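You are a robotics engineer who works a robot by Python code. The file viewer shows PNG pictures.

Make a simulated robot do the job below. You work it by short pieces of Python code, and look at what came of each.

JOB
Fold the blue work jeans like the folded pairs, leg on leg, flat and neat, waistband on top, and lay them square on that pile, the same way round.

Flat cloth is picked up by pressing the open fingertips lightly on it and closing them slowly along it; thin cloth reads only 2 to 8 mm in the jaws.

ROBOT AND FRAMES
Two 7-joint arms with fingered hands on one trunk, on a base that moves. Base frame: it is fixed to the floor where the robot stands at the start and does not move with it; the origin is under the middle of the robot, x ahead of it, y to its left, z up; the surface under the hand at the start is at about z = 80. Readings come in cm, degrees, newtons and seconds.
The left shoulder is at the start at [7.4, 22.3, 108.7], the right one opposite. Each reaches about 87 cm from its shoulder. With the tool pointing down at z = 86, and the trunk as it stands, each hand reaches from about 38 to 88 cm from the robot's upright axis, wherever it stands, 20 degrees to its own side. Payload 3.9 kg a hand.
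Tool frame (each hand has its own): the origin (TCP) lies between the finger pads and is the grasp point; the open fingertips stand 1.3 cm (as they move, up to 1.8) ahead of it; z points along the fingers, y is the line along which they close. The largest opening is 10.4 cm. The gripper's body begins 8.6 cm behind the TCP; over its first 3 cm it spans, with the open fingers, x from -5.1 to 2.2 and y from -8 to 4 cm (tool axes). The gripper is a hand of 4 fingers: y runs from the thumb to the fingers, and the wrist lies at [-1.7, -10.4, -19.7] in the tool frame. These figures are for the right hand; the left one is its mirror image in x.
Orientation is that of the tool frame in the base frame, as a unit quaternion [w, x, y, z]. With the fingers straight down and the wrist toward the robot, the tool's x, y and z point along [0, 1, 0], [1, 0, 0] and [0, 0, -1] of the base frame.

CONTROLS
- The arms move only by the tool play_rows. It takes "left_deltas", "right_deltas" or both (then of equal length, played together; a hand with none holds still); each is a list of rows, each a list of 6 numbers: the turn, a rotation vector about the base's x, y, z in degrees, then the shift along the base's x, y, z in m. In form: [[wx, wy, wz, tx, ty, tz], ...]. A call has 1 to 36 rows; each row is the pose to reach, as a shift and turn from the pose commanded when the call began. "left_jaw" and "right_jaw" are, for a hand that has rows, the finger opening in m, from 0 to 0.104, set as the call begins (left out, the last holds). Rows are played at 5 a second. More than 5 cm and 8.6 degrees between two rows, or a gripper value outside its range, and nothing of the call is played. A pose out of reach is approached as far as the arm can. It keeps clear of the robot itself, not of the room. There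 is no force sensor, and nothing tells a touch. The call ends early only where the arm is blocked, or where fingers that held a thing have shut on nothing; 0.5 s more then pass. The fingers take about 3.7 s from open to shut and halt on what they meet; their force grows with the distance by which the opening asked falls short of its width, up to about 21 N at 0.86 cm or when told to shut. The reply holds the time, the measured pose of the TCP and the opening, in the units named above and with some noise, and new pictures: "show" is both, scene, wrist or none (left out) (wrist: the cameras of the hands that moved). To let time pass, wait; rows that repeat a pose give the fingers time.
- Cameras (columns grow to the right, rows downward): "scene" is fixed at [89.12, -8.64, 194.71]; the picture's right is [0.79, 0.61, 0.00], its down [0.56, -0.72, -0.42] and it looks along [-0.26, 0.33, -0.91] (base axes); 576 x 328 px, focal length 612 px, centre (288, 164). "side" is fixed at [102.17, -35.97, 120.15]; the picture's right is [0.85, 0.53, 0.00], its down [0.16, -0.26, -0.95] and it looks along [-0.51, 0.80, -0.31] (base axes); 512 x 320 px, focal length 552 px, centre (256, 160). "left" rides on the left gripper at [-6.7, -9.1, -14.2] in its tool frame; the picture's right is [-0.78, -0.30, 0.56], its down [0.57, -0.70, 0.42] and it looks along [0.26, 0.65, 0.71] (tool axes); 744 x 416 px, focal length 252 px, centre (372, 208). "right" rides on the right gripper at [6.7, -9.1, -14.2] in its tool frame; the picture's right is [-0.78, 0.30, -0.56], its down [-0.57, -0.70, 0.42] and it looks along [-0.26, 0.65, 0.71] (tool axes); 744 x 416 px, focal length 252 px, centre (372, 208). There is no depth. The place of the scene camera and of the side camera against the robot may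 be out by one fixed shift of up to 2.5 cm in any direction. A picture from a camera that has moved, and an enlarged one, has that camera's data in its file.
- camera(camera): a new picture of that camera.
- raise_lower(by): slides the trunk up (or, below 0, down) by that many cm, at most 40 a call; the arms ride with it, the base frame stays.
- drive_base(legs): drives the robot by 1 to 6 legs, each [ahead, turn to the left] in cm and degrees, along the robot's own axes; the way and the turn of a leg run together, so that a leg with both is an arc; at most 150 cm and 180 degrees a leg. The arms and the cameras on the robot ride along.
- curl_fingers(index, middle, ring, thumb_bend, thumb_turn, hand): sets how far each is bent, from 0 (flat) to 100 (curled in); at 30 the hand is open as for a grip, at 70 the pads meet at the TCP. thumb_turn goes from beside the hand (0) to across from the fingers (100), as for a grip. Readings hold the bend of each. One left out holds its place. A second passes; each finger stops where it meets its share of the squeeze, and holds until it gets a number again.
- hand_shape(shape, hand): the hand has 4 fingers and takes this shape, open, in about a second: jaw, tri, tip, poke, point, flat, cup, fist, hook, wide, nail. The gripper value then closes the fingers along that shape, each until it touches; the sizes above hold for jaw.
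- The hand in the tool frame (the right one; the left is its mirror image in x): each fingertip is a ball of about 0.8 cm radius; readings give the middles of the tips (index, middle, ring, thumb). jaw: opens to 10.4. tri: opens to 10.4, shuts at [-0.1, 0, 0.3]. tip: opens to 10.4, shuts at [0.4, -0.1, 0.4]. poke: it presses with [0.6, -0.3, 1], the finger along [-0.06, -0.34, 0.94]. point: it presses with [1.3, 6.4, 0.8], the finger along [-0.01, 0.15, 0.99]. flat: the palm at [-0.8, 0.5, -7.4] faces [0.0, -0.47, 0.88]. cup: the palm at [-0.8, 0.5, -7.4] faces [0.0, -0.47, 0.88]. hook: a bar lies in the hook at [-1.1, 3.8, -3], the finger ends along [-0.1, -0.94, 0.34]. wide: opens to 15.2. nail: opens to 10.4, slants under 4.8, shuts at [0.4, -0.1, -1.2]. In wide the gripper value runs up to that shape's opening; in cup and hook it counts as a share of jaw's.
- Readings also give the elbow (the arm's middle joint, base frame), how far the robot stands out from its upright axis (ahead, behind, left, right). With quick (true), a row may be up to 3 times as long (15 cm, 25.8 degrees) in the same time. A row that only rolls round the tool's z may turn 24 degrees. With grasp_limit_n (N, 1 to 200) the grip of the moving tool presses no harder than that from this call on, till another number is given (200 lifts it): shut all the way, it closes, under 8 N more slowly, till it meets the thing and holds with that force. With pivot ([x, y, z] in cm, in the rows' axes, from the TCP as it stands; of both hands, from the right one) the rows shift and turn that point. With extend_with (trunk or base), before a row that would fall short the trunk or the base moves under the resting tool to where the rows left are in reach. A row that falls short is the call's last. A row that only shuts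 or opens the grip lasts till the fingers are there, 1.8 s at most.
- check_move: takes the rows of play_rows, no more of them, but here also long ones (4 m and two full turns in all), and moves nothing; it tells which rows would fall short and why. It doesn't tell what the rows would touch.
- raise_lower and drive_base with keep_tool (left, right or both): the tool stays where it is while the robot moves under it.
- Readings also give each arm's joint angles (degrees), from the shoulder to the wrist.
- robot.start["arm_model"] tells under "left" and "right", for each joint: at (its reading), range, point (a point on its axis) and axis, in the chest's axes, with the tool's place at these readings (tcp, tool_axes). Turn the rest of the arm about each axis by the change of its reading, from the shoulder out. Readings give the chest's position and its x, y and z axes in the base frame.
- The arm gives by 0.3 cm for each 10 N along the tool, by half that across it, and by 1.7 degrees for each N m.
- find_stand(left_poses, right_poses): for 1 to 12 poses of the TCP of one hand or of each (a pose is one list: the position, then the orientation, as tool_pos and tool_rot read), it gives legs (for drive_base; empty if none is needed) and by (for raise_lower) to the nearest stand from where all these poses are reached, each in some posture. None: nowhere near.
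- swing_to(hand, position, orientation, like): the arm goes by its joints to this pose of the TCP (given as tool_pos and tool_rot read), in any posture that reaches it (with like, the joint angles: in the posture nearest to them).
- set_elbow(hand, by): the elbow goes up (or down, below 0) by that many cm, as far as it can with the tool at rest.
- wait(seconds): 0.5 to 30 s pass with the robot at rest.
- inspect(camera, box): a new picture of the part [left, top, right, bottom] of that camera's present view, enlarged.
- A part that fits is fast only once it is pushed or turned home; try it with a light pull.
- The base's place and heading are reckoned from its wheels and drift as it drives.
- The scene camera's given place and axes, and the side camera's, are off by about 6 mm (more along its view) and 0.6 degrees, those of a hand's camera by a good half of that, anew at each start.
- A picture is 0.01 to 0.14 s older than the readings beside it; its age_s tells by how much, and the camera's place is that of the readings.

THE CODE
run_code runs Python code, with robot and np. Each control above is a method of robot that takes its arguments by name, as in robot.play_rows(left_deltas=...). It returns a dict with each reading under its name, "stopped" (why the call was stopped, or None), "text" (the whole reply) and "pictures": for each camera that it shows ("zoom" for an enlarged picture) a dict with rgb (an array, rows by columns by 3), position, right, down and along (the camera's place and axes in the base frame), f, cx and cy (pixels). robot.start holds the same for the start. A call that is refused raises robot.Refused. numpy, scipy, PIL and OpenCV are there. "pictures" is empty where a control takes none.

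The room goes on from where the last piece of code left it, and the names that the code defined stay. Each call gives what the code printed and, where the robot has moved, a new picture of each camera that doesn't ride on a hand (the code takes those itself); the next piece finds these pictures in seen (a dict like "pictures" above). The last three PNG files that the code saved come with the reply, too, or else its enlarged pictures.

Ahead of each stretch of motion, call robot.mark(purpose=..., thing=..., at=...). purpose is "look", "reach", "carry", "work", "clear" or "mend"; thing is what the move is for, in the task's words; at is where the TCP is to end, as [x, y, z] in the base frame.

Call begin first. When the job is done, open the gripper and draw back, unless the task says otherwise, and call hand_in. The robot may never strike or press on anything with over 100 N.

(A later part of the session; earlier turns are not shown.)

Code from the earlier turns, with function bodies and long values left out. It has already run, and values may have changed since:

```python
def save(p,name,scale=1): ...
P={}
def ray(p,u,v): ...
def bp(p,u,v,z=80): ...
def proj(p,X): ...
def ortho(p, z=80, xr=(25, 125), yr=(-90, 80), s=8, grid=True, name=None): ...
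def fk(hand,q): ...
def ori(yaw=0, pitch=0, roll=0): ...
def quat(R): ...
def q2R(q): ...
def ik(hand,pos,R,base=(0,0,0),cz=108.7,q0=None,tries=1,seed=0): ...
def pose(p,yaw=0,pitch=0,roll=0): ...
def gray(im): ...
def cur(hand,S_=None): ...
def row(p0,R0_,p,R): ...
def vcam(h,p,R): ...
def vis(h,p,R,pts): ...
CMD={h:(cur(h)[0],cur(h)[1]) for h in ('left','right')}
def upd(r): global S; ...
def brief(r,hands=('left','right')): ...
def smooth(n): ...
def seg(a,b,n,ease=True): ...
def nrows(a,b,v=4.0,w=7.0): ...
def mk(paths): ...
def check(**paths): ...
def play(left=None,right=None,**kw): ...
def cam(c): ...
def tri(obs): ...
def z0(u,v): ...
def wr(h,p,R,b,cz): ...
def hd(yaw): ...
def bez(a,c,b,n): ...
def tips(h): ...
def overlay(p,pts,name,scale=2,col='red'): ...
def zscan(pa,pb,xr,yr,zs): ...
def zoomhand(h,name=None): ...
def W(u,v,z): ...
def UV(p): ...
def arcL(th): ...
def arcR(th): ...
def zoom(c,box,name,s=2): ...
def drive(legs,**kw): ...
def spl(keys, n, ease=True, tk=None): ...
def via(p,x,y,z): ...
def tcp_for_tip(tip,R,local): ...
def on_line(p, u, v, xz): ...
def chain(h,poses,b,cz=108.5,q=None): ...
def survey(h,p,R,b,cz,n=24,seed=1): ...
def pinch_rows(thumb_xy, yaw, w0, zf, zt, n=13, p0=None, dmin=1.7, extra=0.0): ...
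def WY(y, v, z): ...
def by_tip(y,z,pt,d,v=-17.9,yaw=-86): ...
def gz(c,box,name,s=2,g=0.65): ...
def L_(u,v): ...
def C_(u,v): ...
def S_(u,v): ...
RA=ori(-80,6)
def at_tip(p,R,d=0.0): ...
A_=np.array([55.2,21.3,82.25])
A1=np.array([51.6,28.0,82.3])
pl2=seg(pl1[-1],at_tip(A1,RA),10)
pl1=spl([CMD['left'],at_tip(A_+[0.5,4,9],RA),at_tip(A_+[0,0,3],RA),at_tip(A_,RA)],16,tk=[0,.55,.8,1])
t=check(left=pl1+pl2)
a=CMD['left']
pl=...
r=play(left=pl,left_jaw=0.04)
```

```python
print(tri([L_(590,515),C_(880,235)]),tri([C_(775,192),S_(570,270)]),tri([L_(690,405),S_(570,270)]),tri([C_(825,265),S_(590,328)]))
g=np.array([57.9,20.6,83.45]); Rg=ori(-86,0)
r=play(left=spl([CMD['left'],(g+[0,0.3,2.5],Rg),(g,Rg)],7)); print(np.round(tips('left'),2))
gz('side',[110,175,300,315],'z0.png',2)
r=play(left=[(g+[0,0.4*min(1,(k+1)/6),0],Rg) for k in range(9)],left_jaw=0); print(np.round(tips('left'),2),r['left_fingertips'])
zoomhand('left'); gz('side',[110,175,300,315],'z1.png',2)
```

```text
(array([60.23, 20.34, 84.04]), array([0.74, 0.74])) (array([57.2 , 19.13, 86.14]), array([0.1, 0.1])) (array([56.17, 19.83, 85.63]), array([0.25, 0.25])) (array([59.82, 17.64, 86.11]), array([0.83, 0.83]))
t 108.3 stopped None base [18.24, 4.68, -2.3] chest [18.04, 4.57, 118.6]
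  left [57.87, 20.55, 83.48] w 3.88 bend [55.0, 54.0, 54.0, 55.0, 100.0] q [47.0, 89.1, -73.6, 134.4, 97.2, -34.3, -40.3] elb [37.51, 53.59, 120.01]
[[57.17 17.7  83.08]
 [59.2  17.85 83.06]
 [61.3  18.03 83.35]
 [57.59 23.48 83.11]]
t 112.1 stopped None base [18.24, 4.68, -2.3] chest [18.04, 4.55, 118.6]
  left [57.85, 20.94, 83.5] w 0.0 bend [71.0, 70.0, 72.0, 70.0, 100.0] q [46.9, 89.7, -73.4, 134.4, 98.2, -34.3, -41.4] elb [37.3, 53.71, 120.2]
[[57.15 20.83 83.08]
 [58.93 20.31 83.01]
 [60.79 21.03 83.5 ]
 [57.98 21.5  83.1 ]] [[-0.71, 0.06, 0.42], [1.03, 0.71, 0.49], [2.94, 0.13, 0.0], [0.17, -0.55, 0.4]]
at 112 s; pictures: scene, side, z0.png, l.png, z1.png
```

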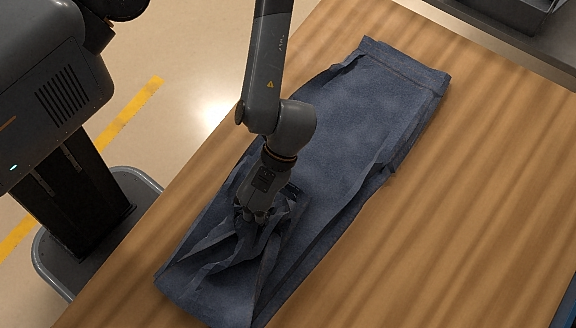

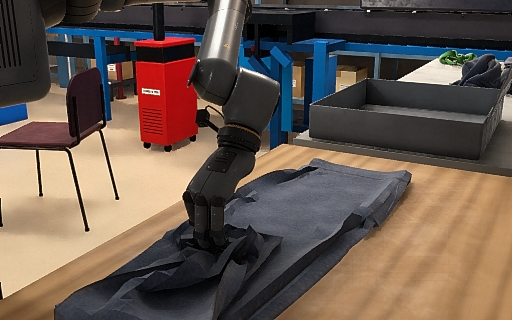

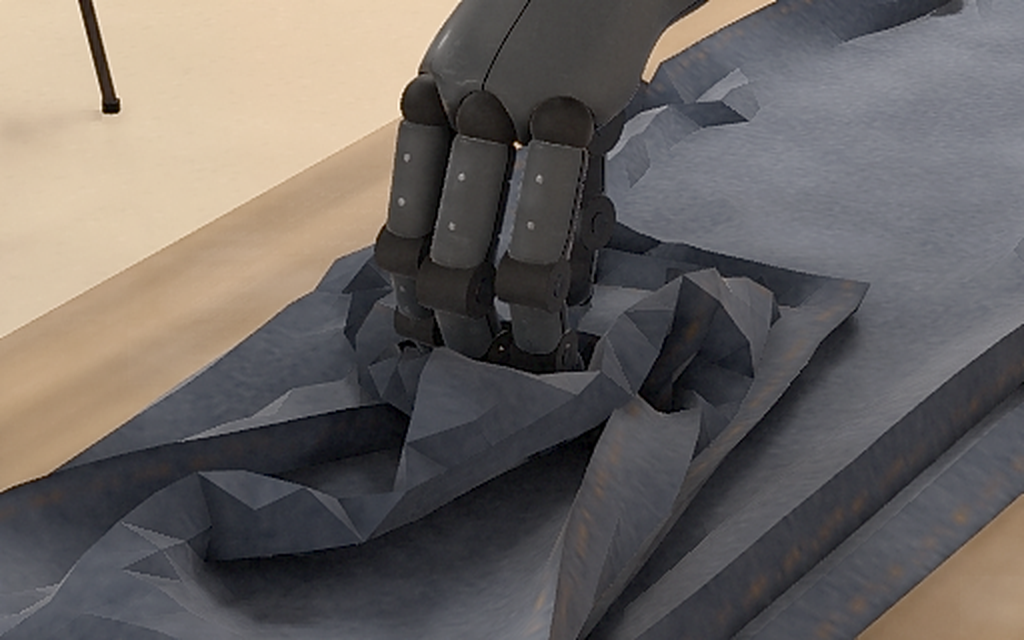

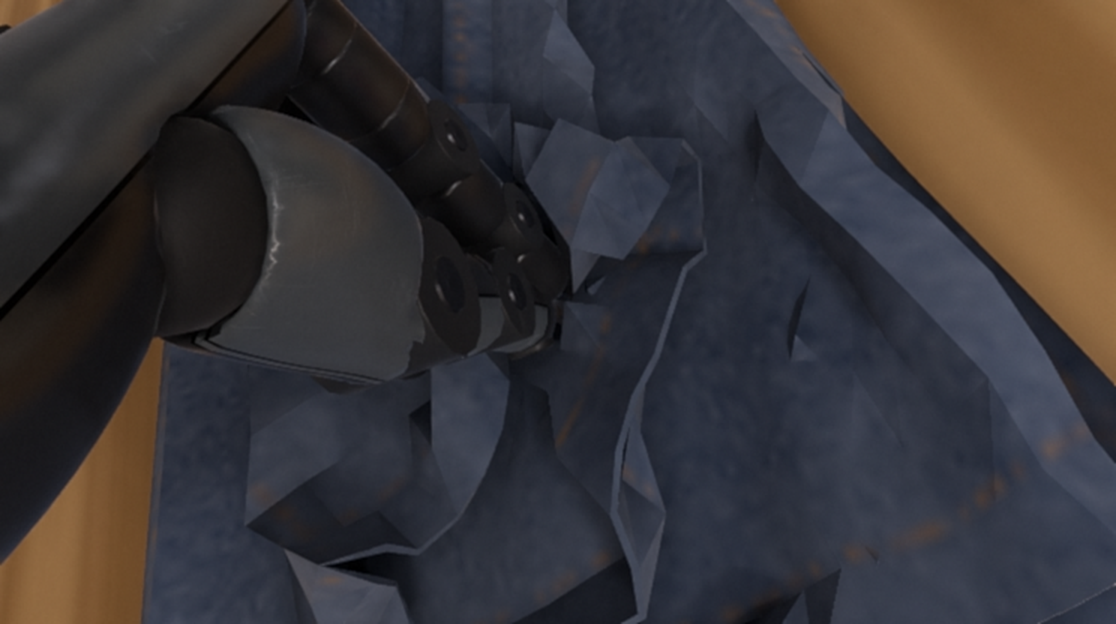

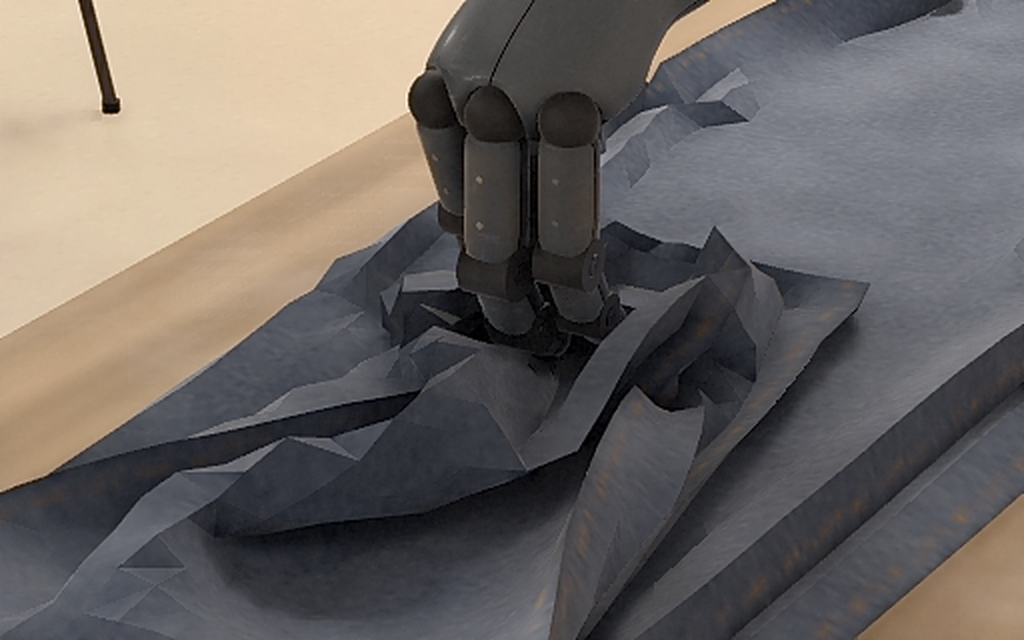

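```python
robot.mark(purpose='mend',thing='pull the sagged hem of the outer leg straight',at=[58,27.5,83.2])
r=play(left=seg(CMD['left'],(np.array([58.0,27.5,83.15]),Rg),10)); print(np.round(tips('left'),2),r['left_fingertips'])
zoomhand('left'); gz('side',[90,175,300,315],'z1.png',2.5); gz('scene',[150,170,320,328],'z2.png',2.5)
```

```text
t 114.7 stopped None base [18.24, 4.68, -2.3] chest [18.03, 4.54, 118.6]
  left [58.04, 27.43, 83.21] w 0.0 bend [71.0, 69.0, 72.0, 70.0, 100.0] q [43.3, 96.6, -69.9, 129.6, 115.3, -36.8, -61.1] elb [34.6, 54.3, 122.39]
[[57.34 27.32 82.79]
 [59.12 26.8  82.72]
 [60.98 27.52 83.22]
 [58.17 27.99 82.81]] [[-0.71, 0.06, 0.42], [1.03, 0.71, 0.49], [2.94, 0.13, 0.0], [0.17, -0.55, 0.4]]
at 115 s; pictures: scene, side, l.png, z1.png, z2.png
```

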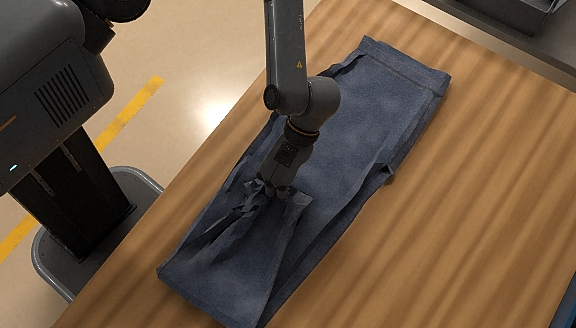

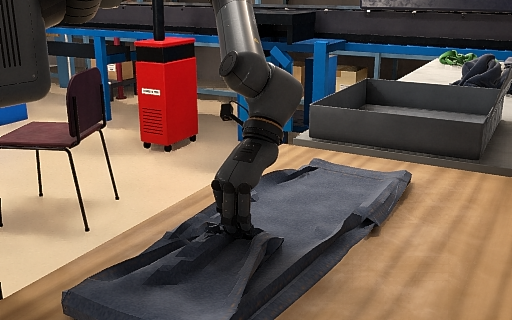

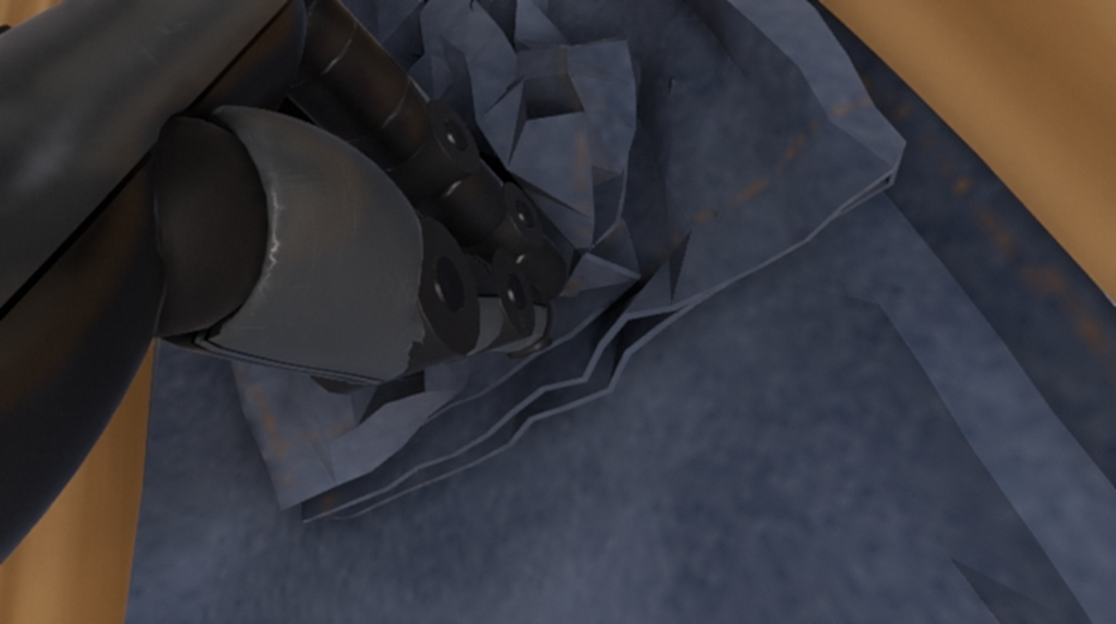

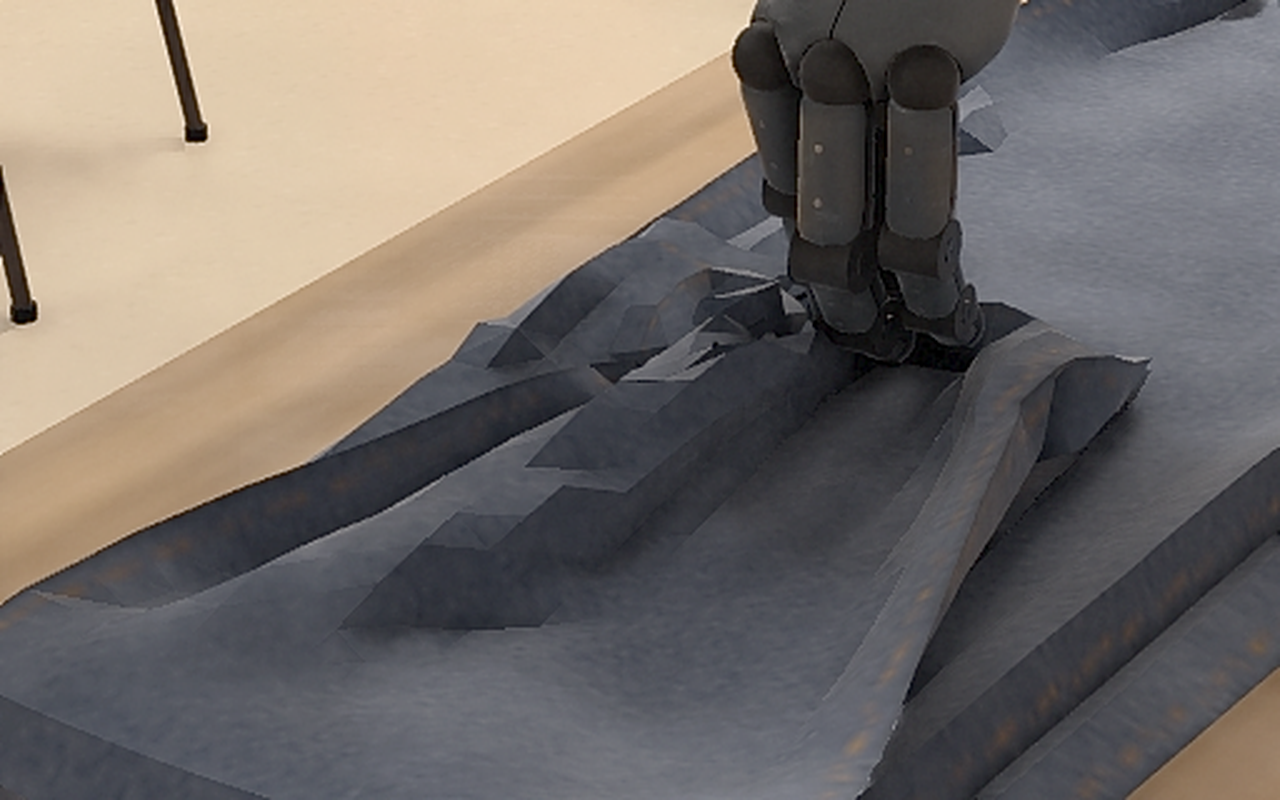

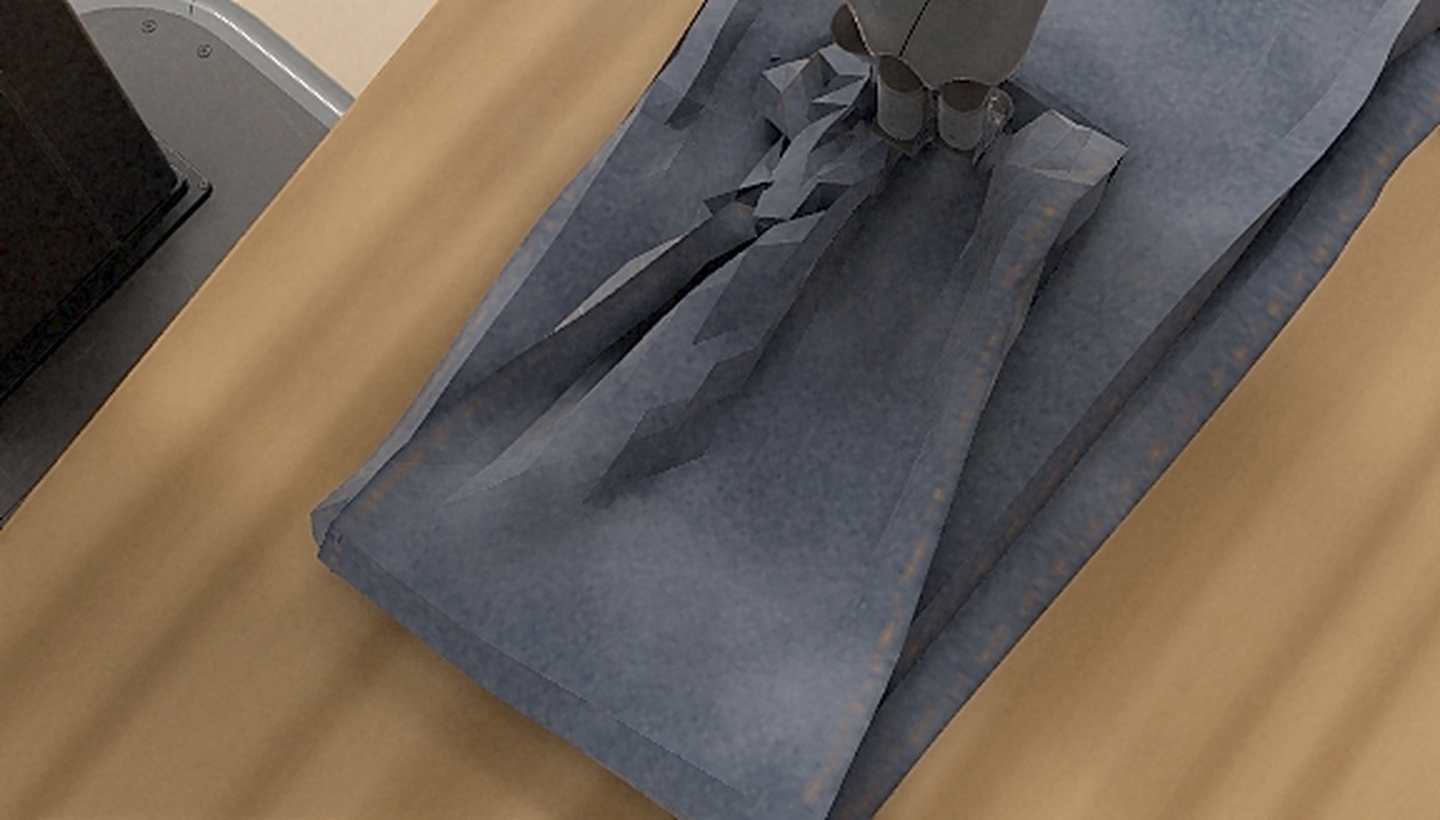

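```python
robot.mark(purpose='mend',thing='gathered near edge of the outer leg',at=[55.5,21.5,83.2])
a=CMD['left']
keys=[a,(a[0]+[0,1.0,0.8],Rg),(a[0]+[-0.3,1.5,3.2],Rg),(np.array([56.5,26,89.]),Rg),(np.array([55.5,22.5,89.]),Rg)]
r=play(left=spl(keys,14,ease=False),left_jaw=0.06)
ZL=gz('left',[330,130,560,370],'z1.png',2); ZC=gz('scene',[150,170,320,328],'z2.png',2.5); ZS=gz('side',[90,185,300,315],'z3.png',2.5)
```

```text
t 117.9 stopped None base [18.24, 4.68, -2.3] chest [18.05, 4.56, 118.6]
  left [55.47, 22.47, 89.06] w 6.09 bend [47.0, 47.0, 47.0, 46.0, 100.0] q [45.9, 101.4, -64.8, 142.6, 109.6, -37.0, -45.1] elb [33.31, 54.3, 124.7]
at 118 s; pictures: scene, side, z1.png, z2.png, z3.png
```

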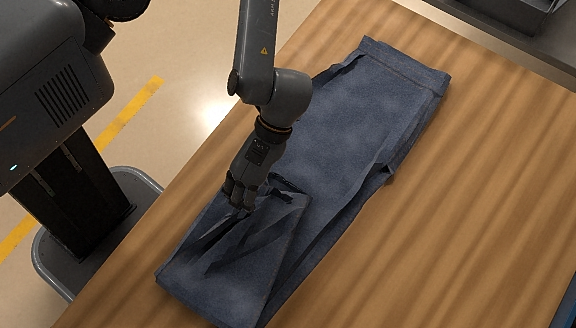

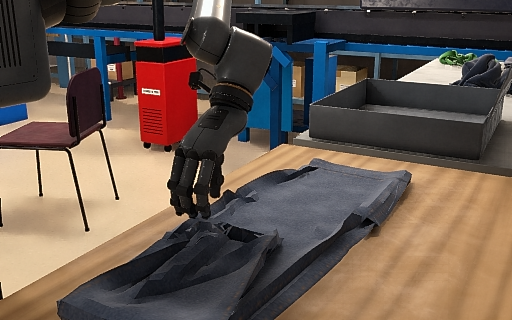

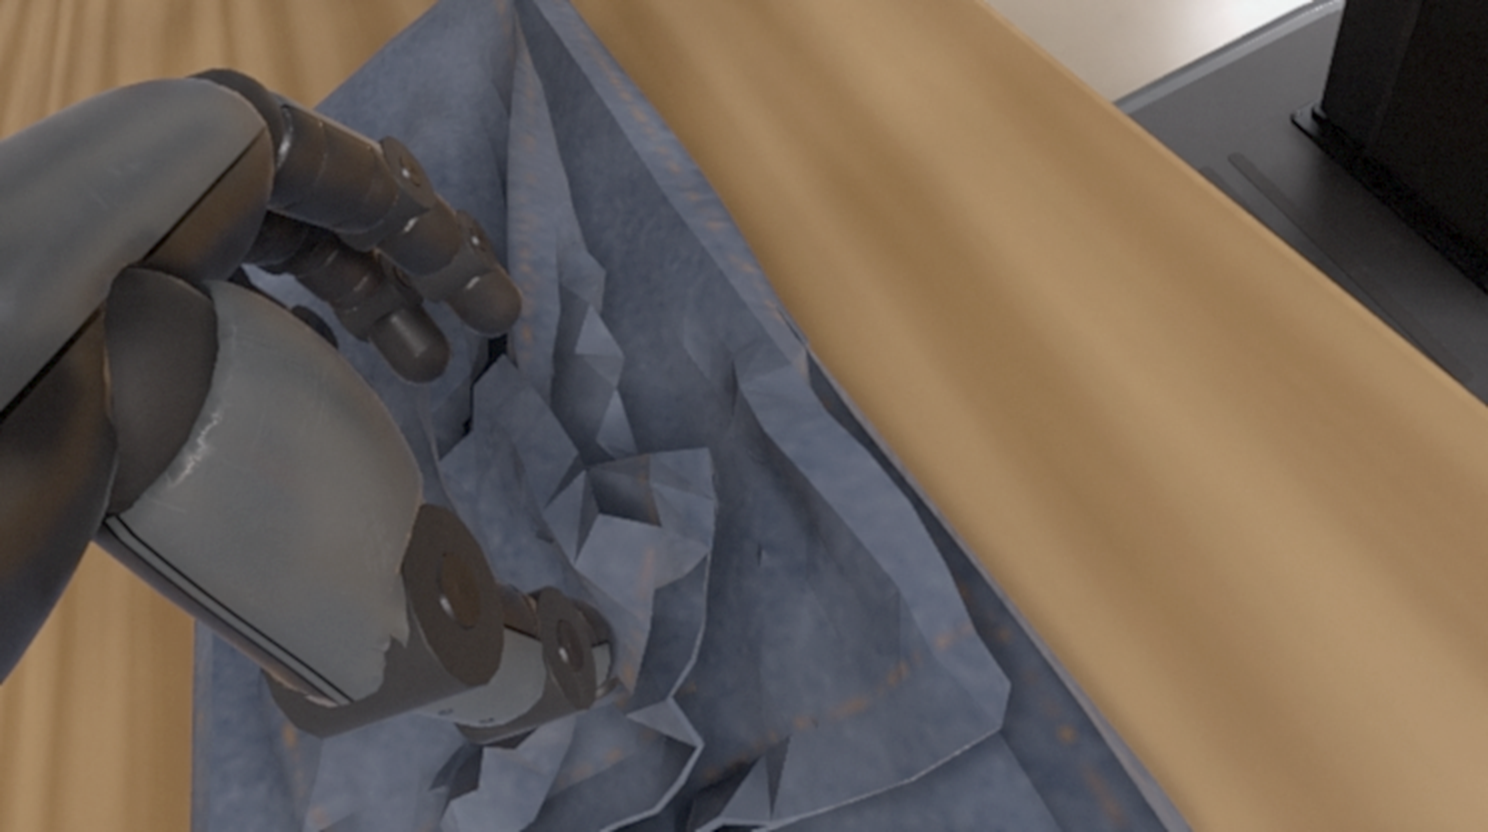

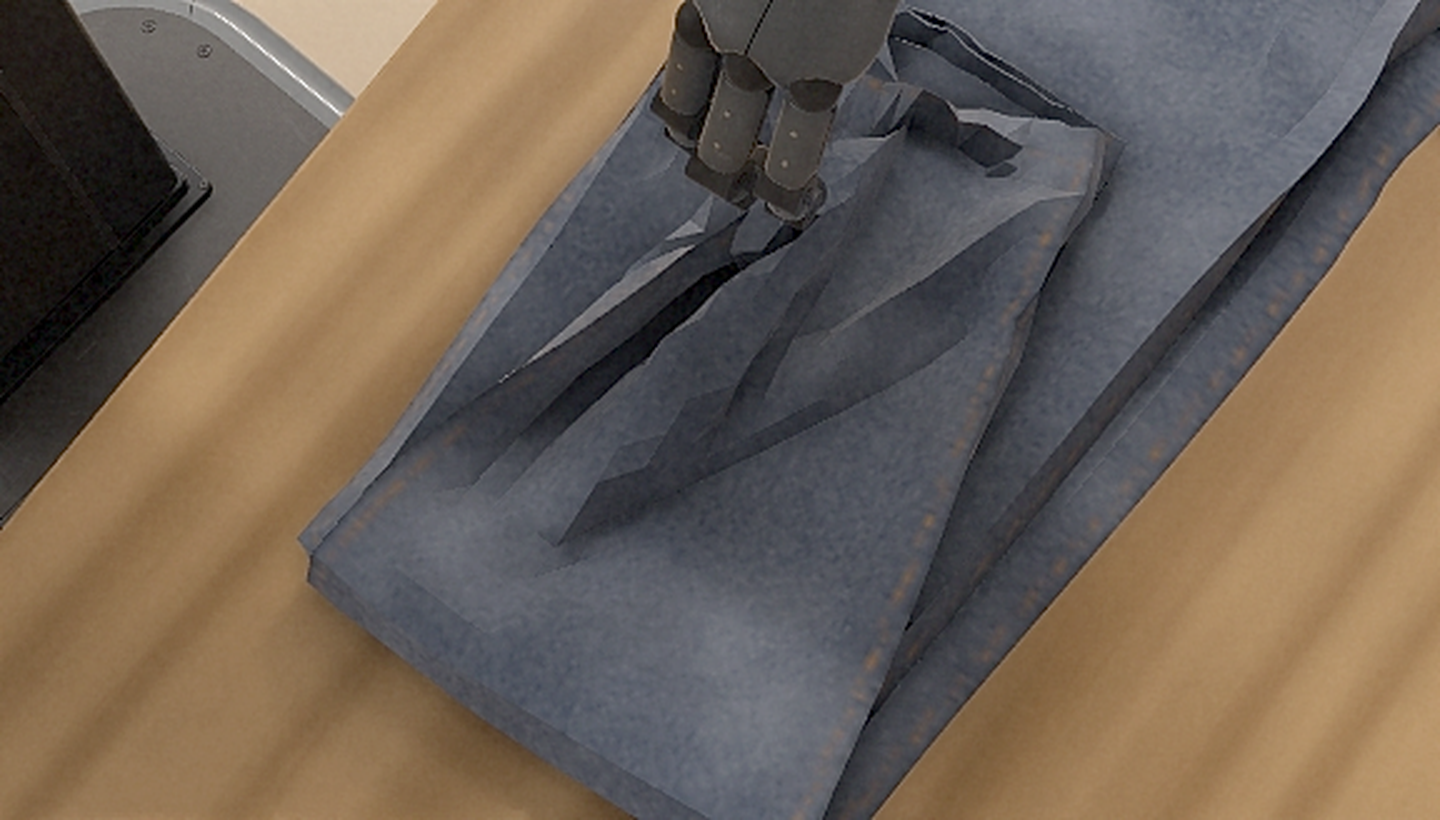

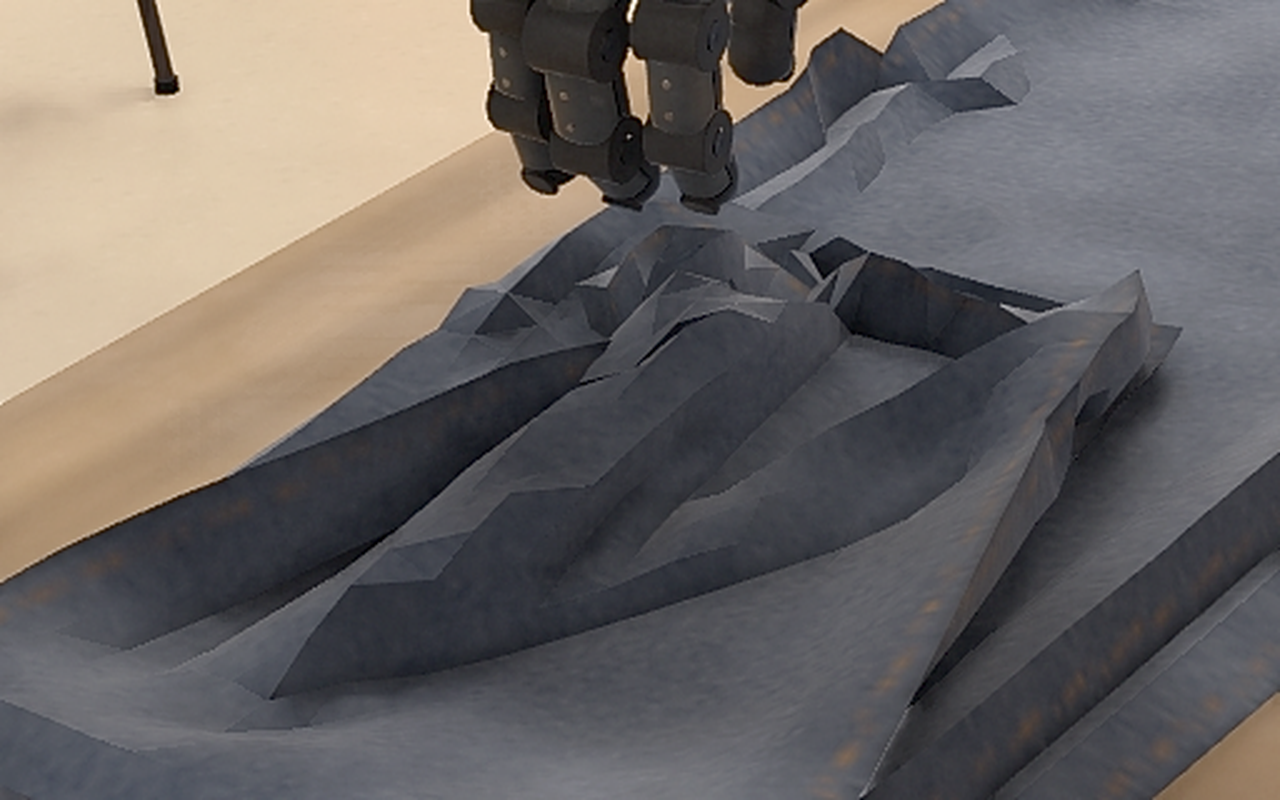

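```python
Rw=ori(-86,0)
s0=np.array([58.0,19.2,82.95]); s1=np.array([51.0,20.7,82.75])
pl=spl([CMD['left'],(s0+[0,0.3,3],Rw),(s0,Rw)],8)+seg((s0,Rw),(s1,Rw),10)
t=check(left=pl)
robot.mark(purpose='mend',thing='spread the near edge of the outer leg',at=s1.tolist())
r=play(left=pl,extend_with='trunk'); print(np.round(tips('left'),2))
ZL=gz('left',[250,130,560,370],'z1.png',2); ZC=gz('scene',[150,170,320,328],'z2.png',2.5); ZS=gz('side',[90,185,300,315],'z3.png',2.5)
```

```text
every row is in reach
left fingertips at the last pose, as now bent (base frame): [[50.2, 16.9, 82.4], [52.3, 17.0, 82.4], [54.5, 17.1, 82.8], [50.7, 24.6, 82.5]]
t 122.0 stopped None base [18.24, 4.68, -2.3] chest [18.09, 4.53, 118.63]
  left [51.04, 20.7, 82.85] w 5.98 bend [47.0, 47.0, 47.0, 47.0, 99.0] q [-4.9, 82.2, -27.2, 143.7, 81.5, -46.5, -37.9] elb [28.2, 55.11, 113.2]
[[50.28 16.82 82.47]
 [52.38 17.03 82.49]
 [54.62 17.16 82.78]
 [50.74 24.7  82.52]]
at 124 s; pictures: scene, side, z1.png, z2.png, z3.png
```

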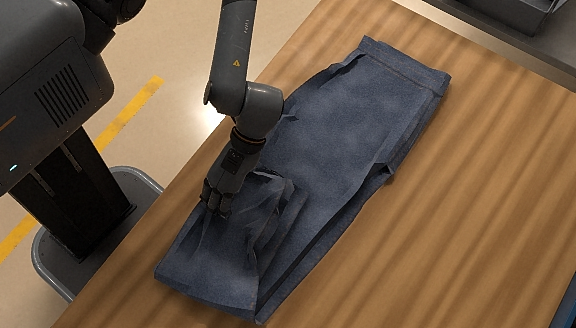

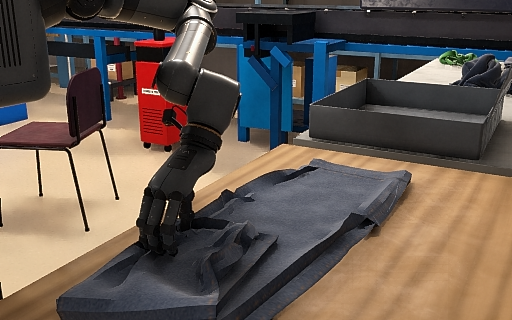

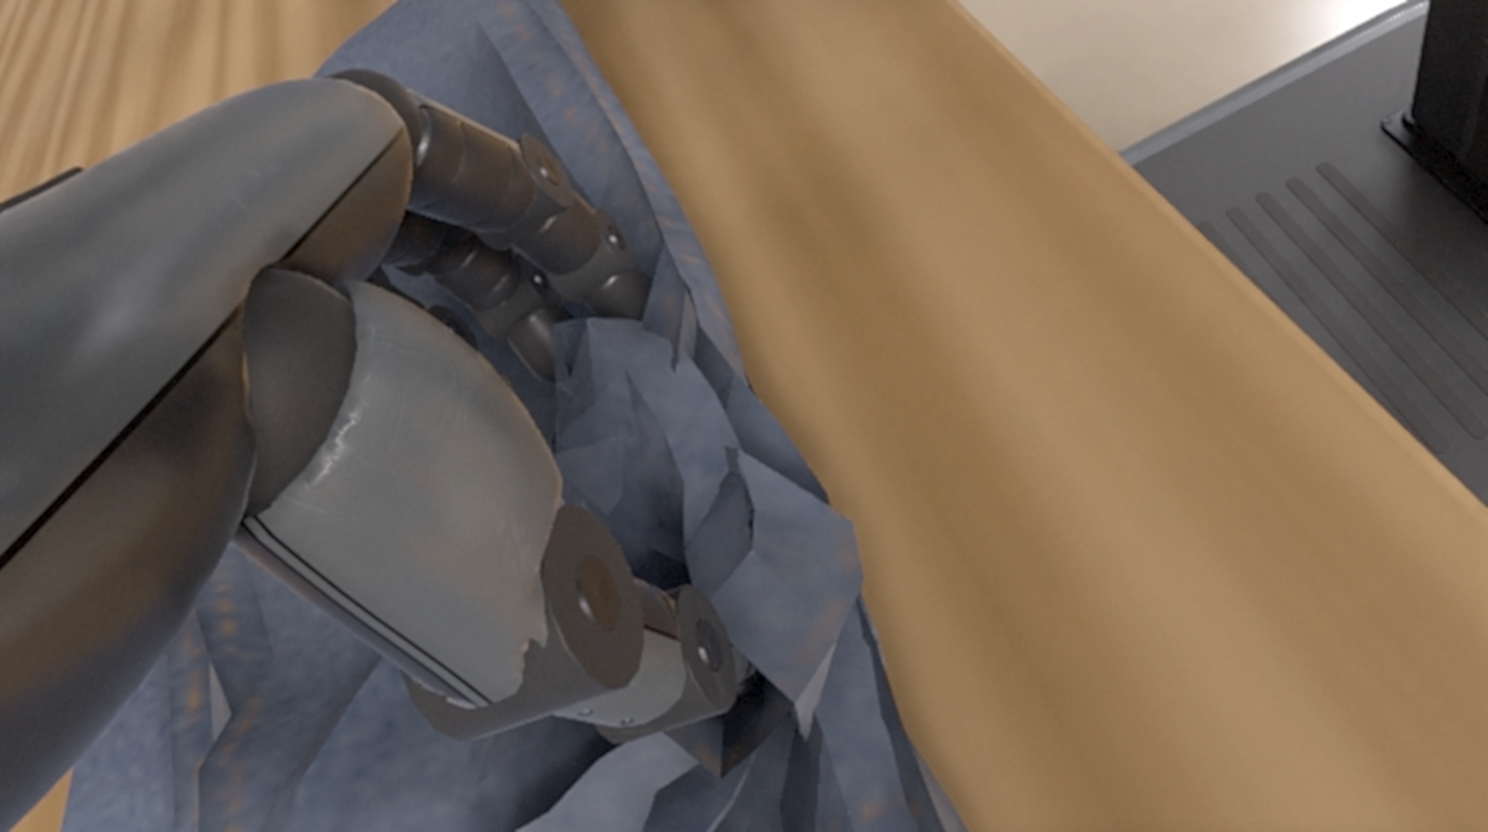

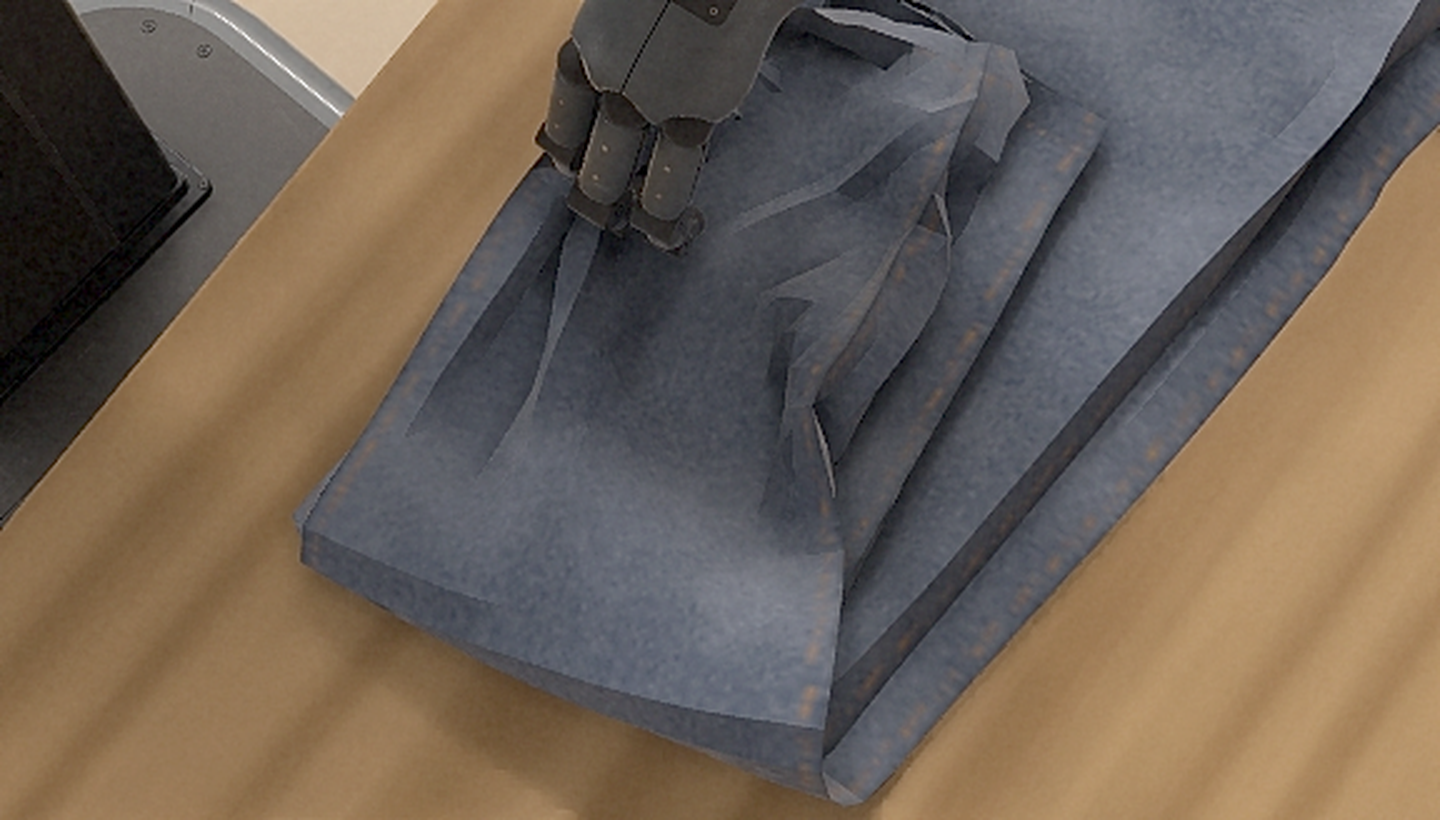

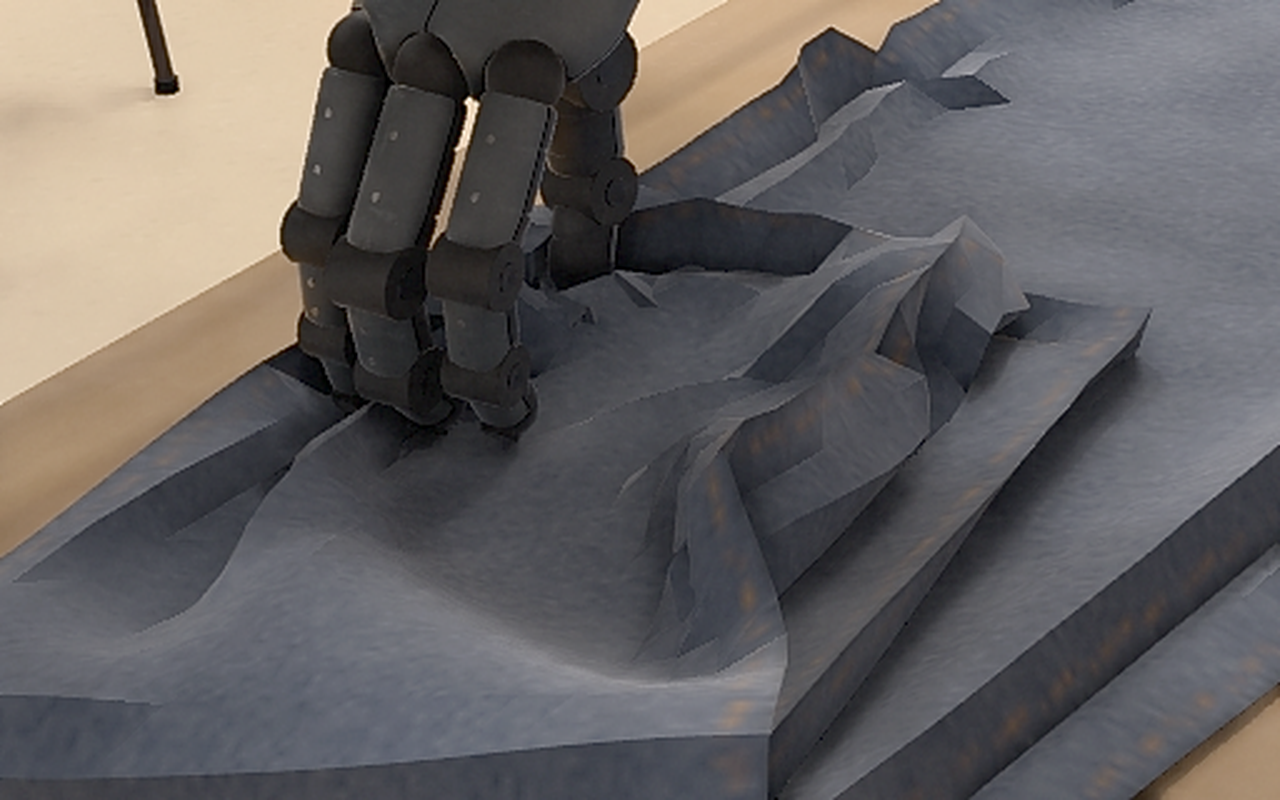

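```python
robot.mark(purpose='mend',thing='spread the outer leg of the hem layer flat',at=[54,20,90])
a=CMD['left']; n=24
pl=spl([a,(a[0]+[1.2,0.3,1.0],a[1]),(a[0]+[3,2,6],ori(-84,0)),(np.array([60,38,96.]),ori(-60,0)),(np.array([64,56,98.]),ori(-20,0))],n,tk=[0,.12,.3,.62,1])
pr=spl([CMD['right'],(np.array([60,-32,103.]),ori(-18,0,8)),(np.array([59,-3,98.]),ori(-2,0)),(np.array([56,14,93.]),ori(4,0))],n,tk=[0,.35,.72,1])
t=check(left=pl,right=pr)
if 'every row' in t:
    r=play(left=pl,right=pr,left_jaw=0.06,right_jaw=0.045)
    save(cam('right'),'r.png',2); ZC=gz('scene',[150,170,320,328],'z2.png',2.5); ZS=gz('side',[50,185,300,320],'z3.png',2.5)
```

```text
every row is in reach
left fingertips at the last pose, as now bent (base frame): [[67.2, 53.8, 97.6], [67.9, 55.7, 97.6], [68.7, 57.8, 98.0], [60.3, 57.3, 97.7]]
right fingertips at the last pose, as now bent (base frame): [[59.8, 15.3, 92.6], [59.9, 13.2, 92.7], [60.1, 11.0, 93.1], [52.2, 13.7, 92.8]]
t 129.8 stopped None base [18.24, 4.68, -2.3] chest [18.08, 4.6, 118.54]
  left [63.99, 55.99, 97.99] w 6.05 bend [47.0, 47.0, 47.0, 47.0, 100.0] q [-40.7, 80.6, 40.2, 110.1, 98.0, -57.0, -17.8] elb [20.0, 55.19, 117.4]
  right [56.11, 14.06, 93.16] w 4.55 bend [53.0, 53.0, 53.0, 52.0, 100.0] q [75.2, 25.1, -70.7, 115.8, -137.5, 98.2, -87.0] elb [54.39, -21.59, 114.21]
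at 130 s; pictures: scene, side, r.png, z2.png, z3.png
```

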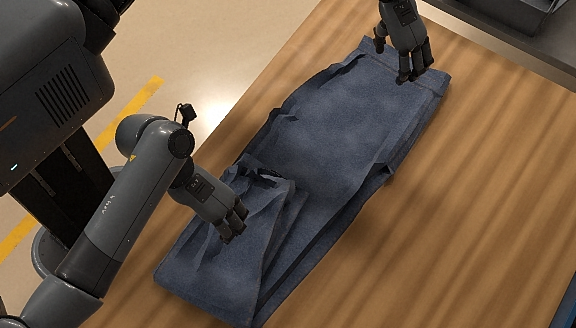

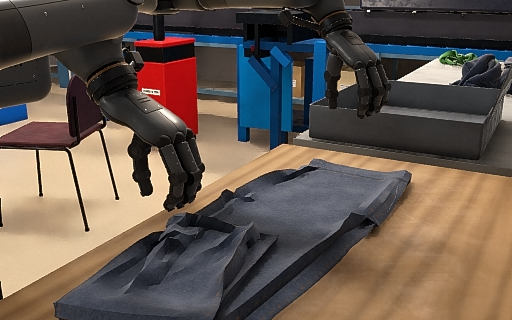

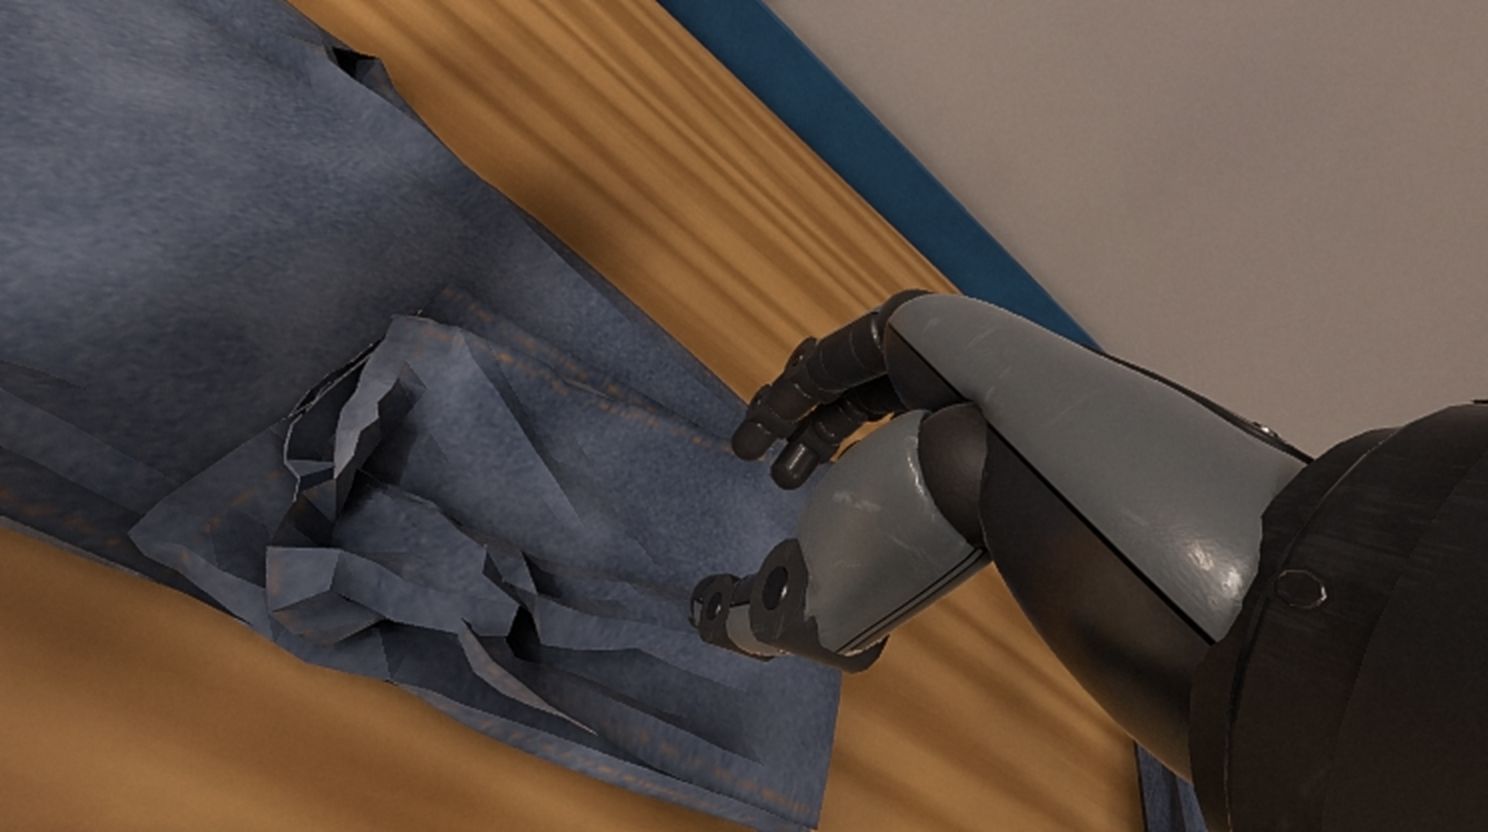

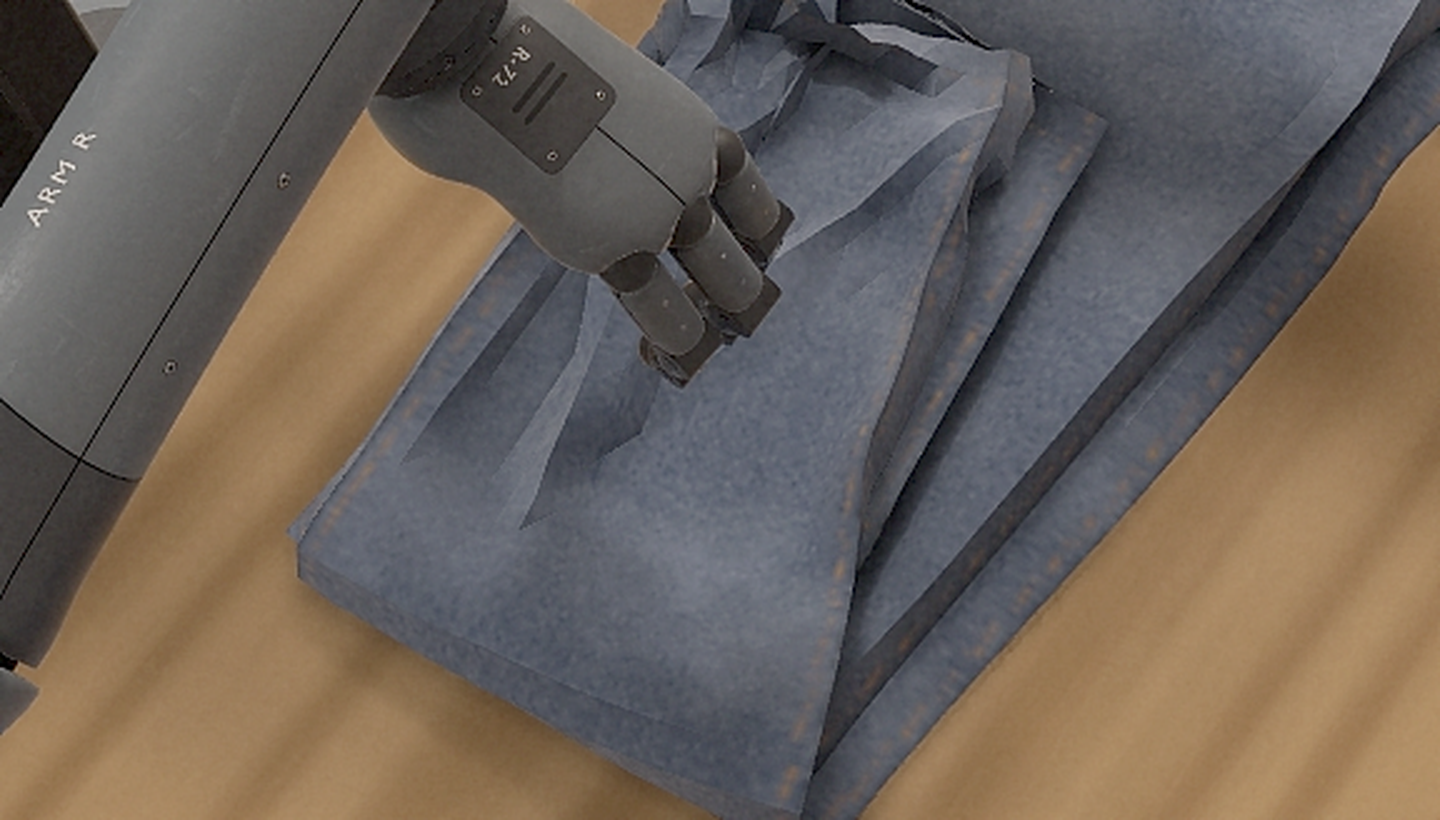

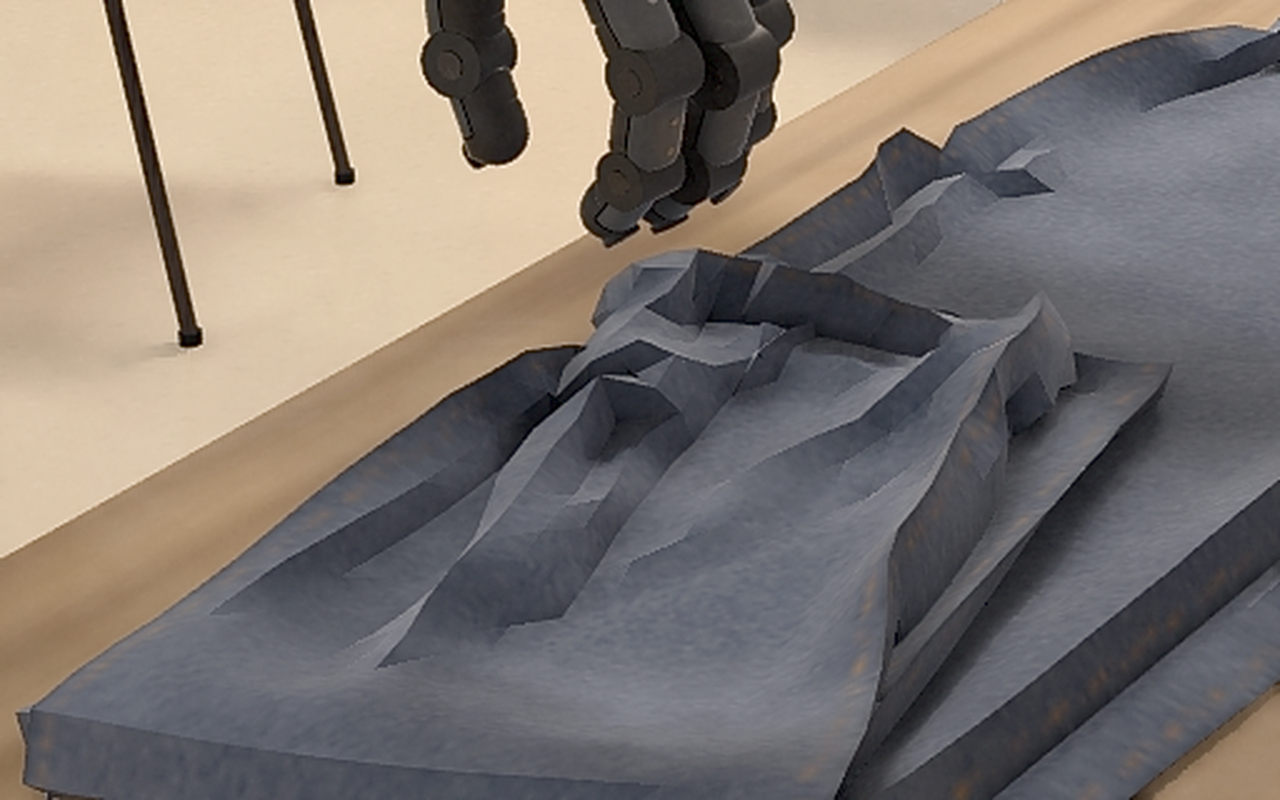

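```python
ZR=gz('right',[50,135,330,385],'z1.png',2)
ortho(P['right'],z=82.5,xr=(42,78),yr=(-6,38),s=28,name='o1.png')
ortho(cam('scene'),z=83,xr=(42,78),yr=(-6,38),s=28,name='o2.png')
print(P['right']['position'])
```

```text
[ 46.73  20.15 107.45]
at 130 s; pictures: z1.png, o1.png, o2.png
```

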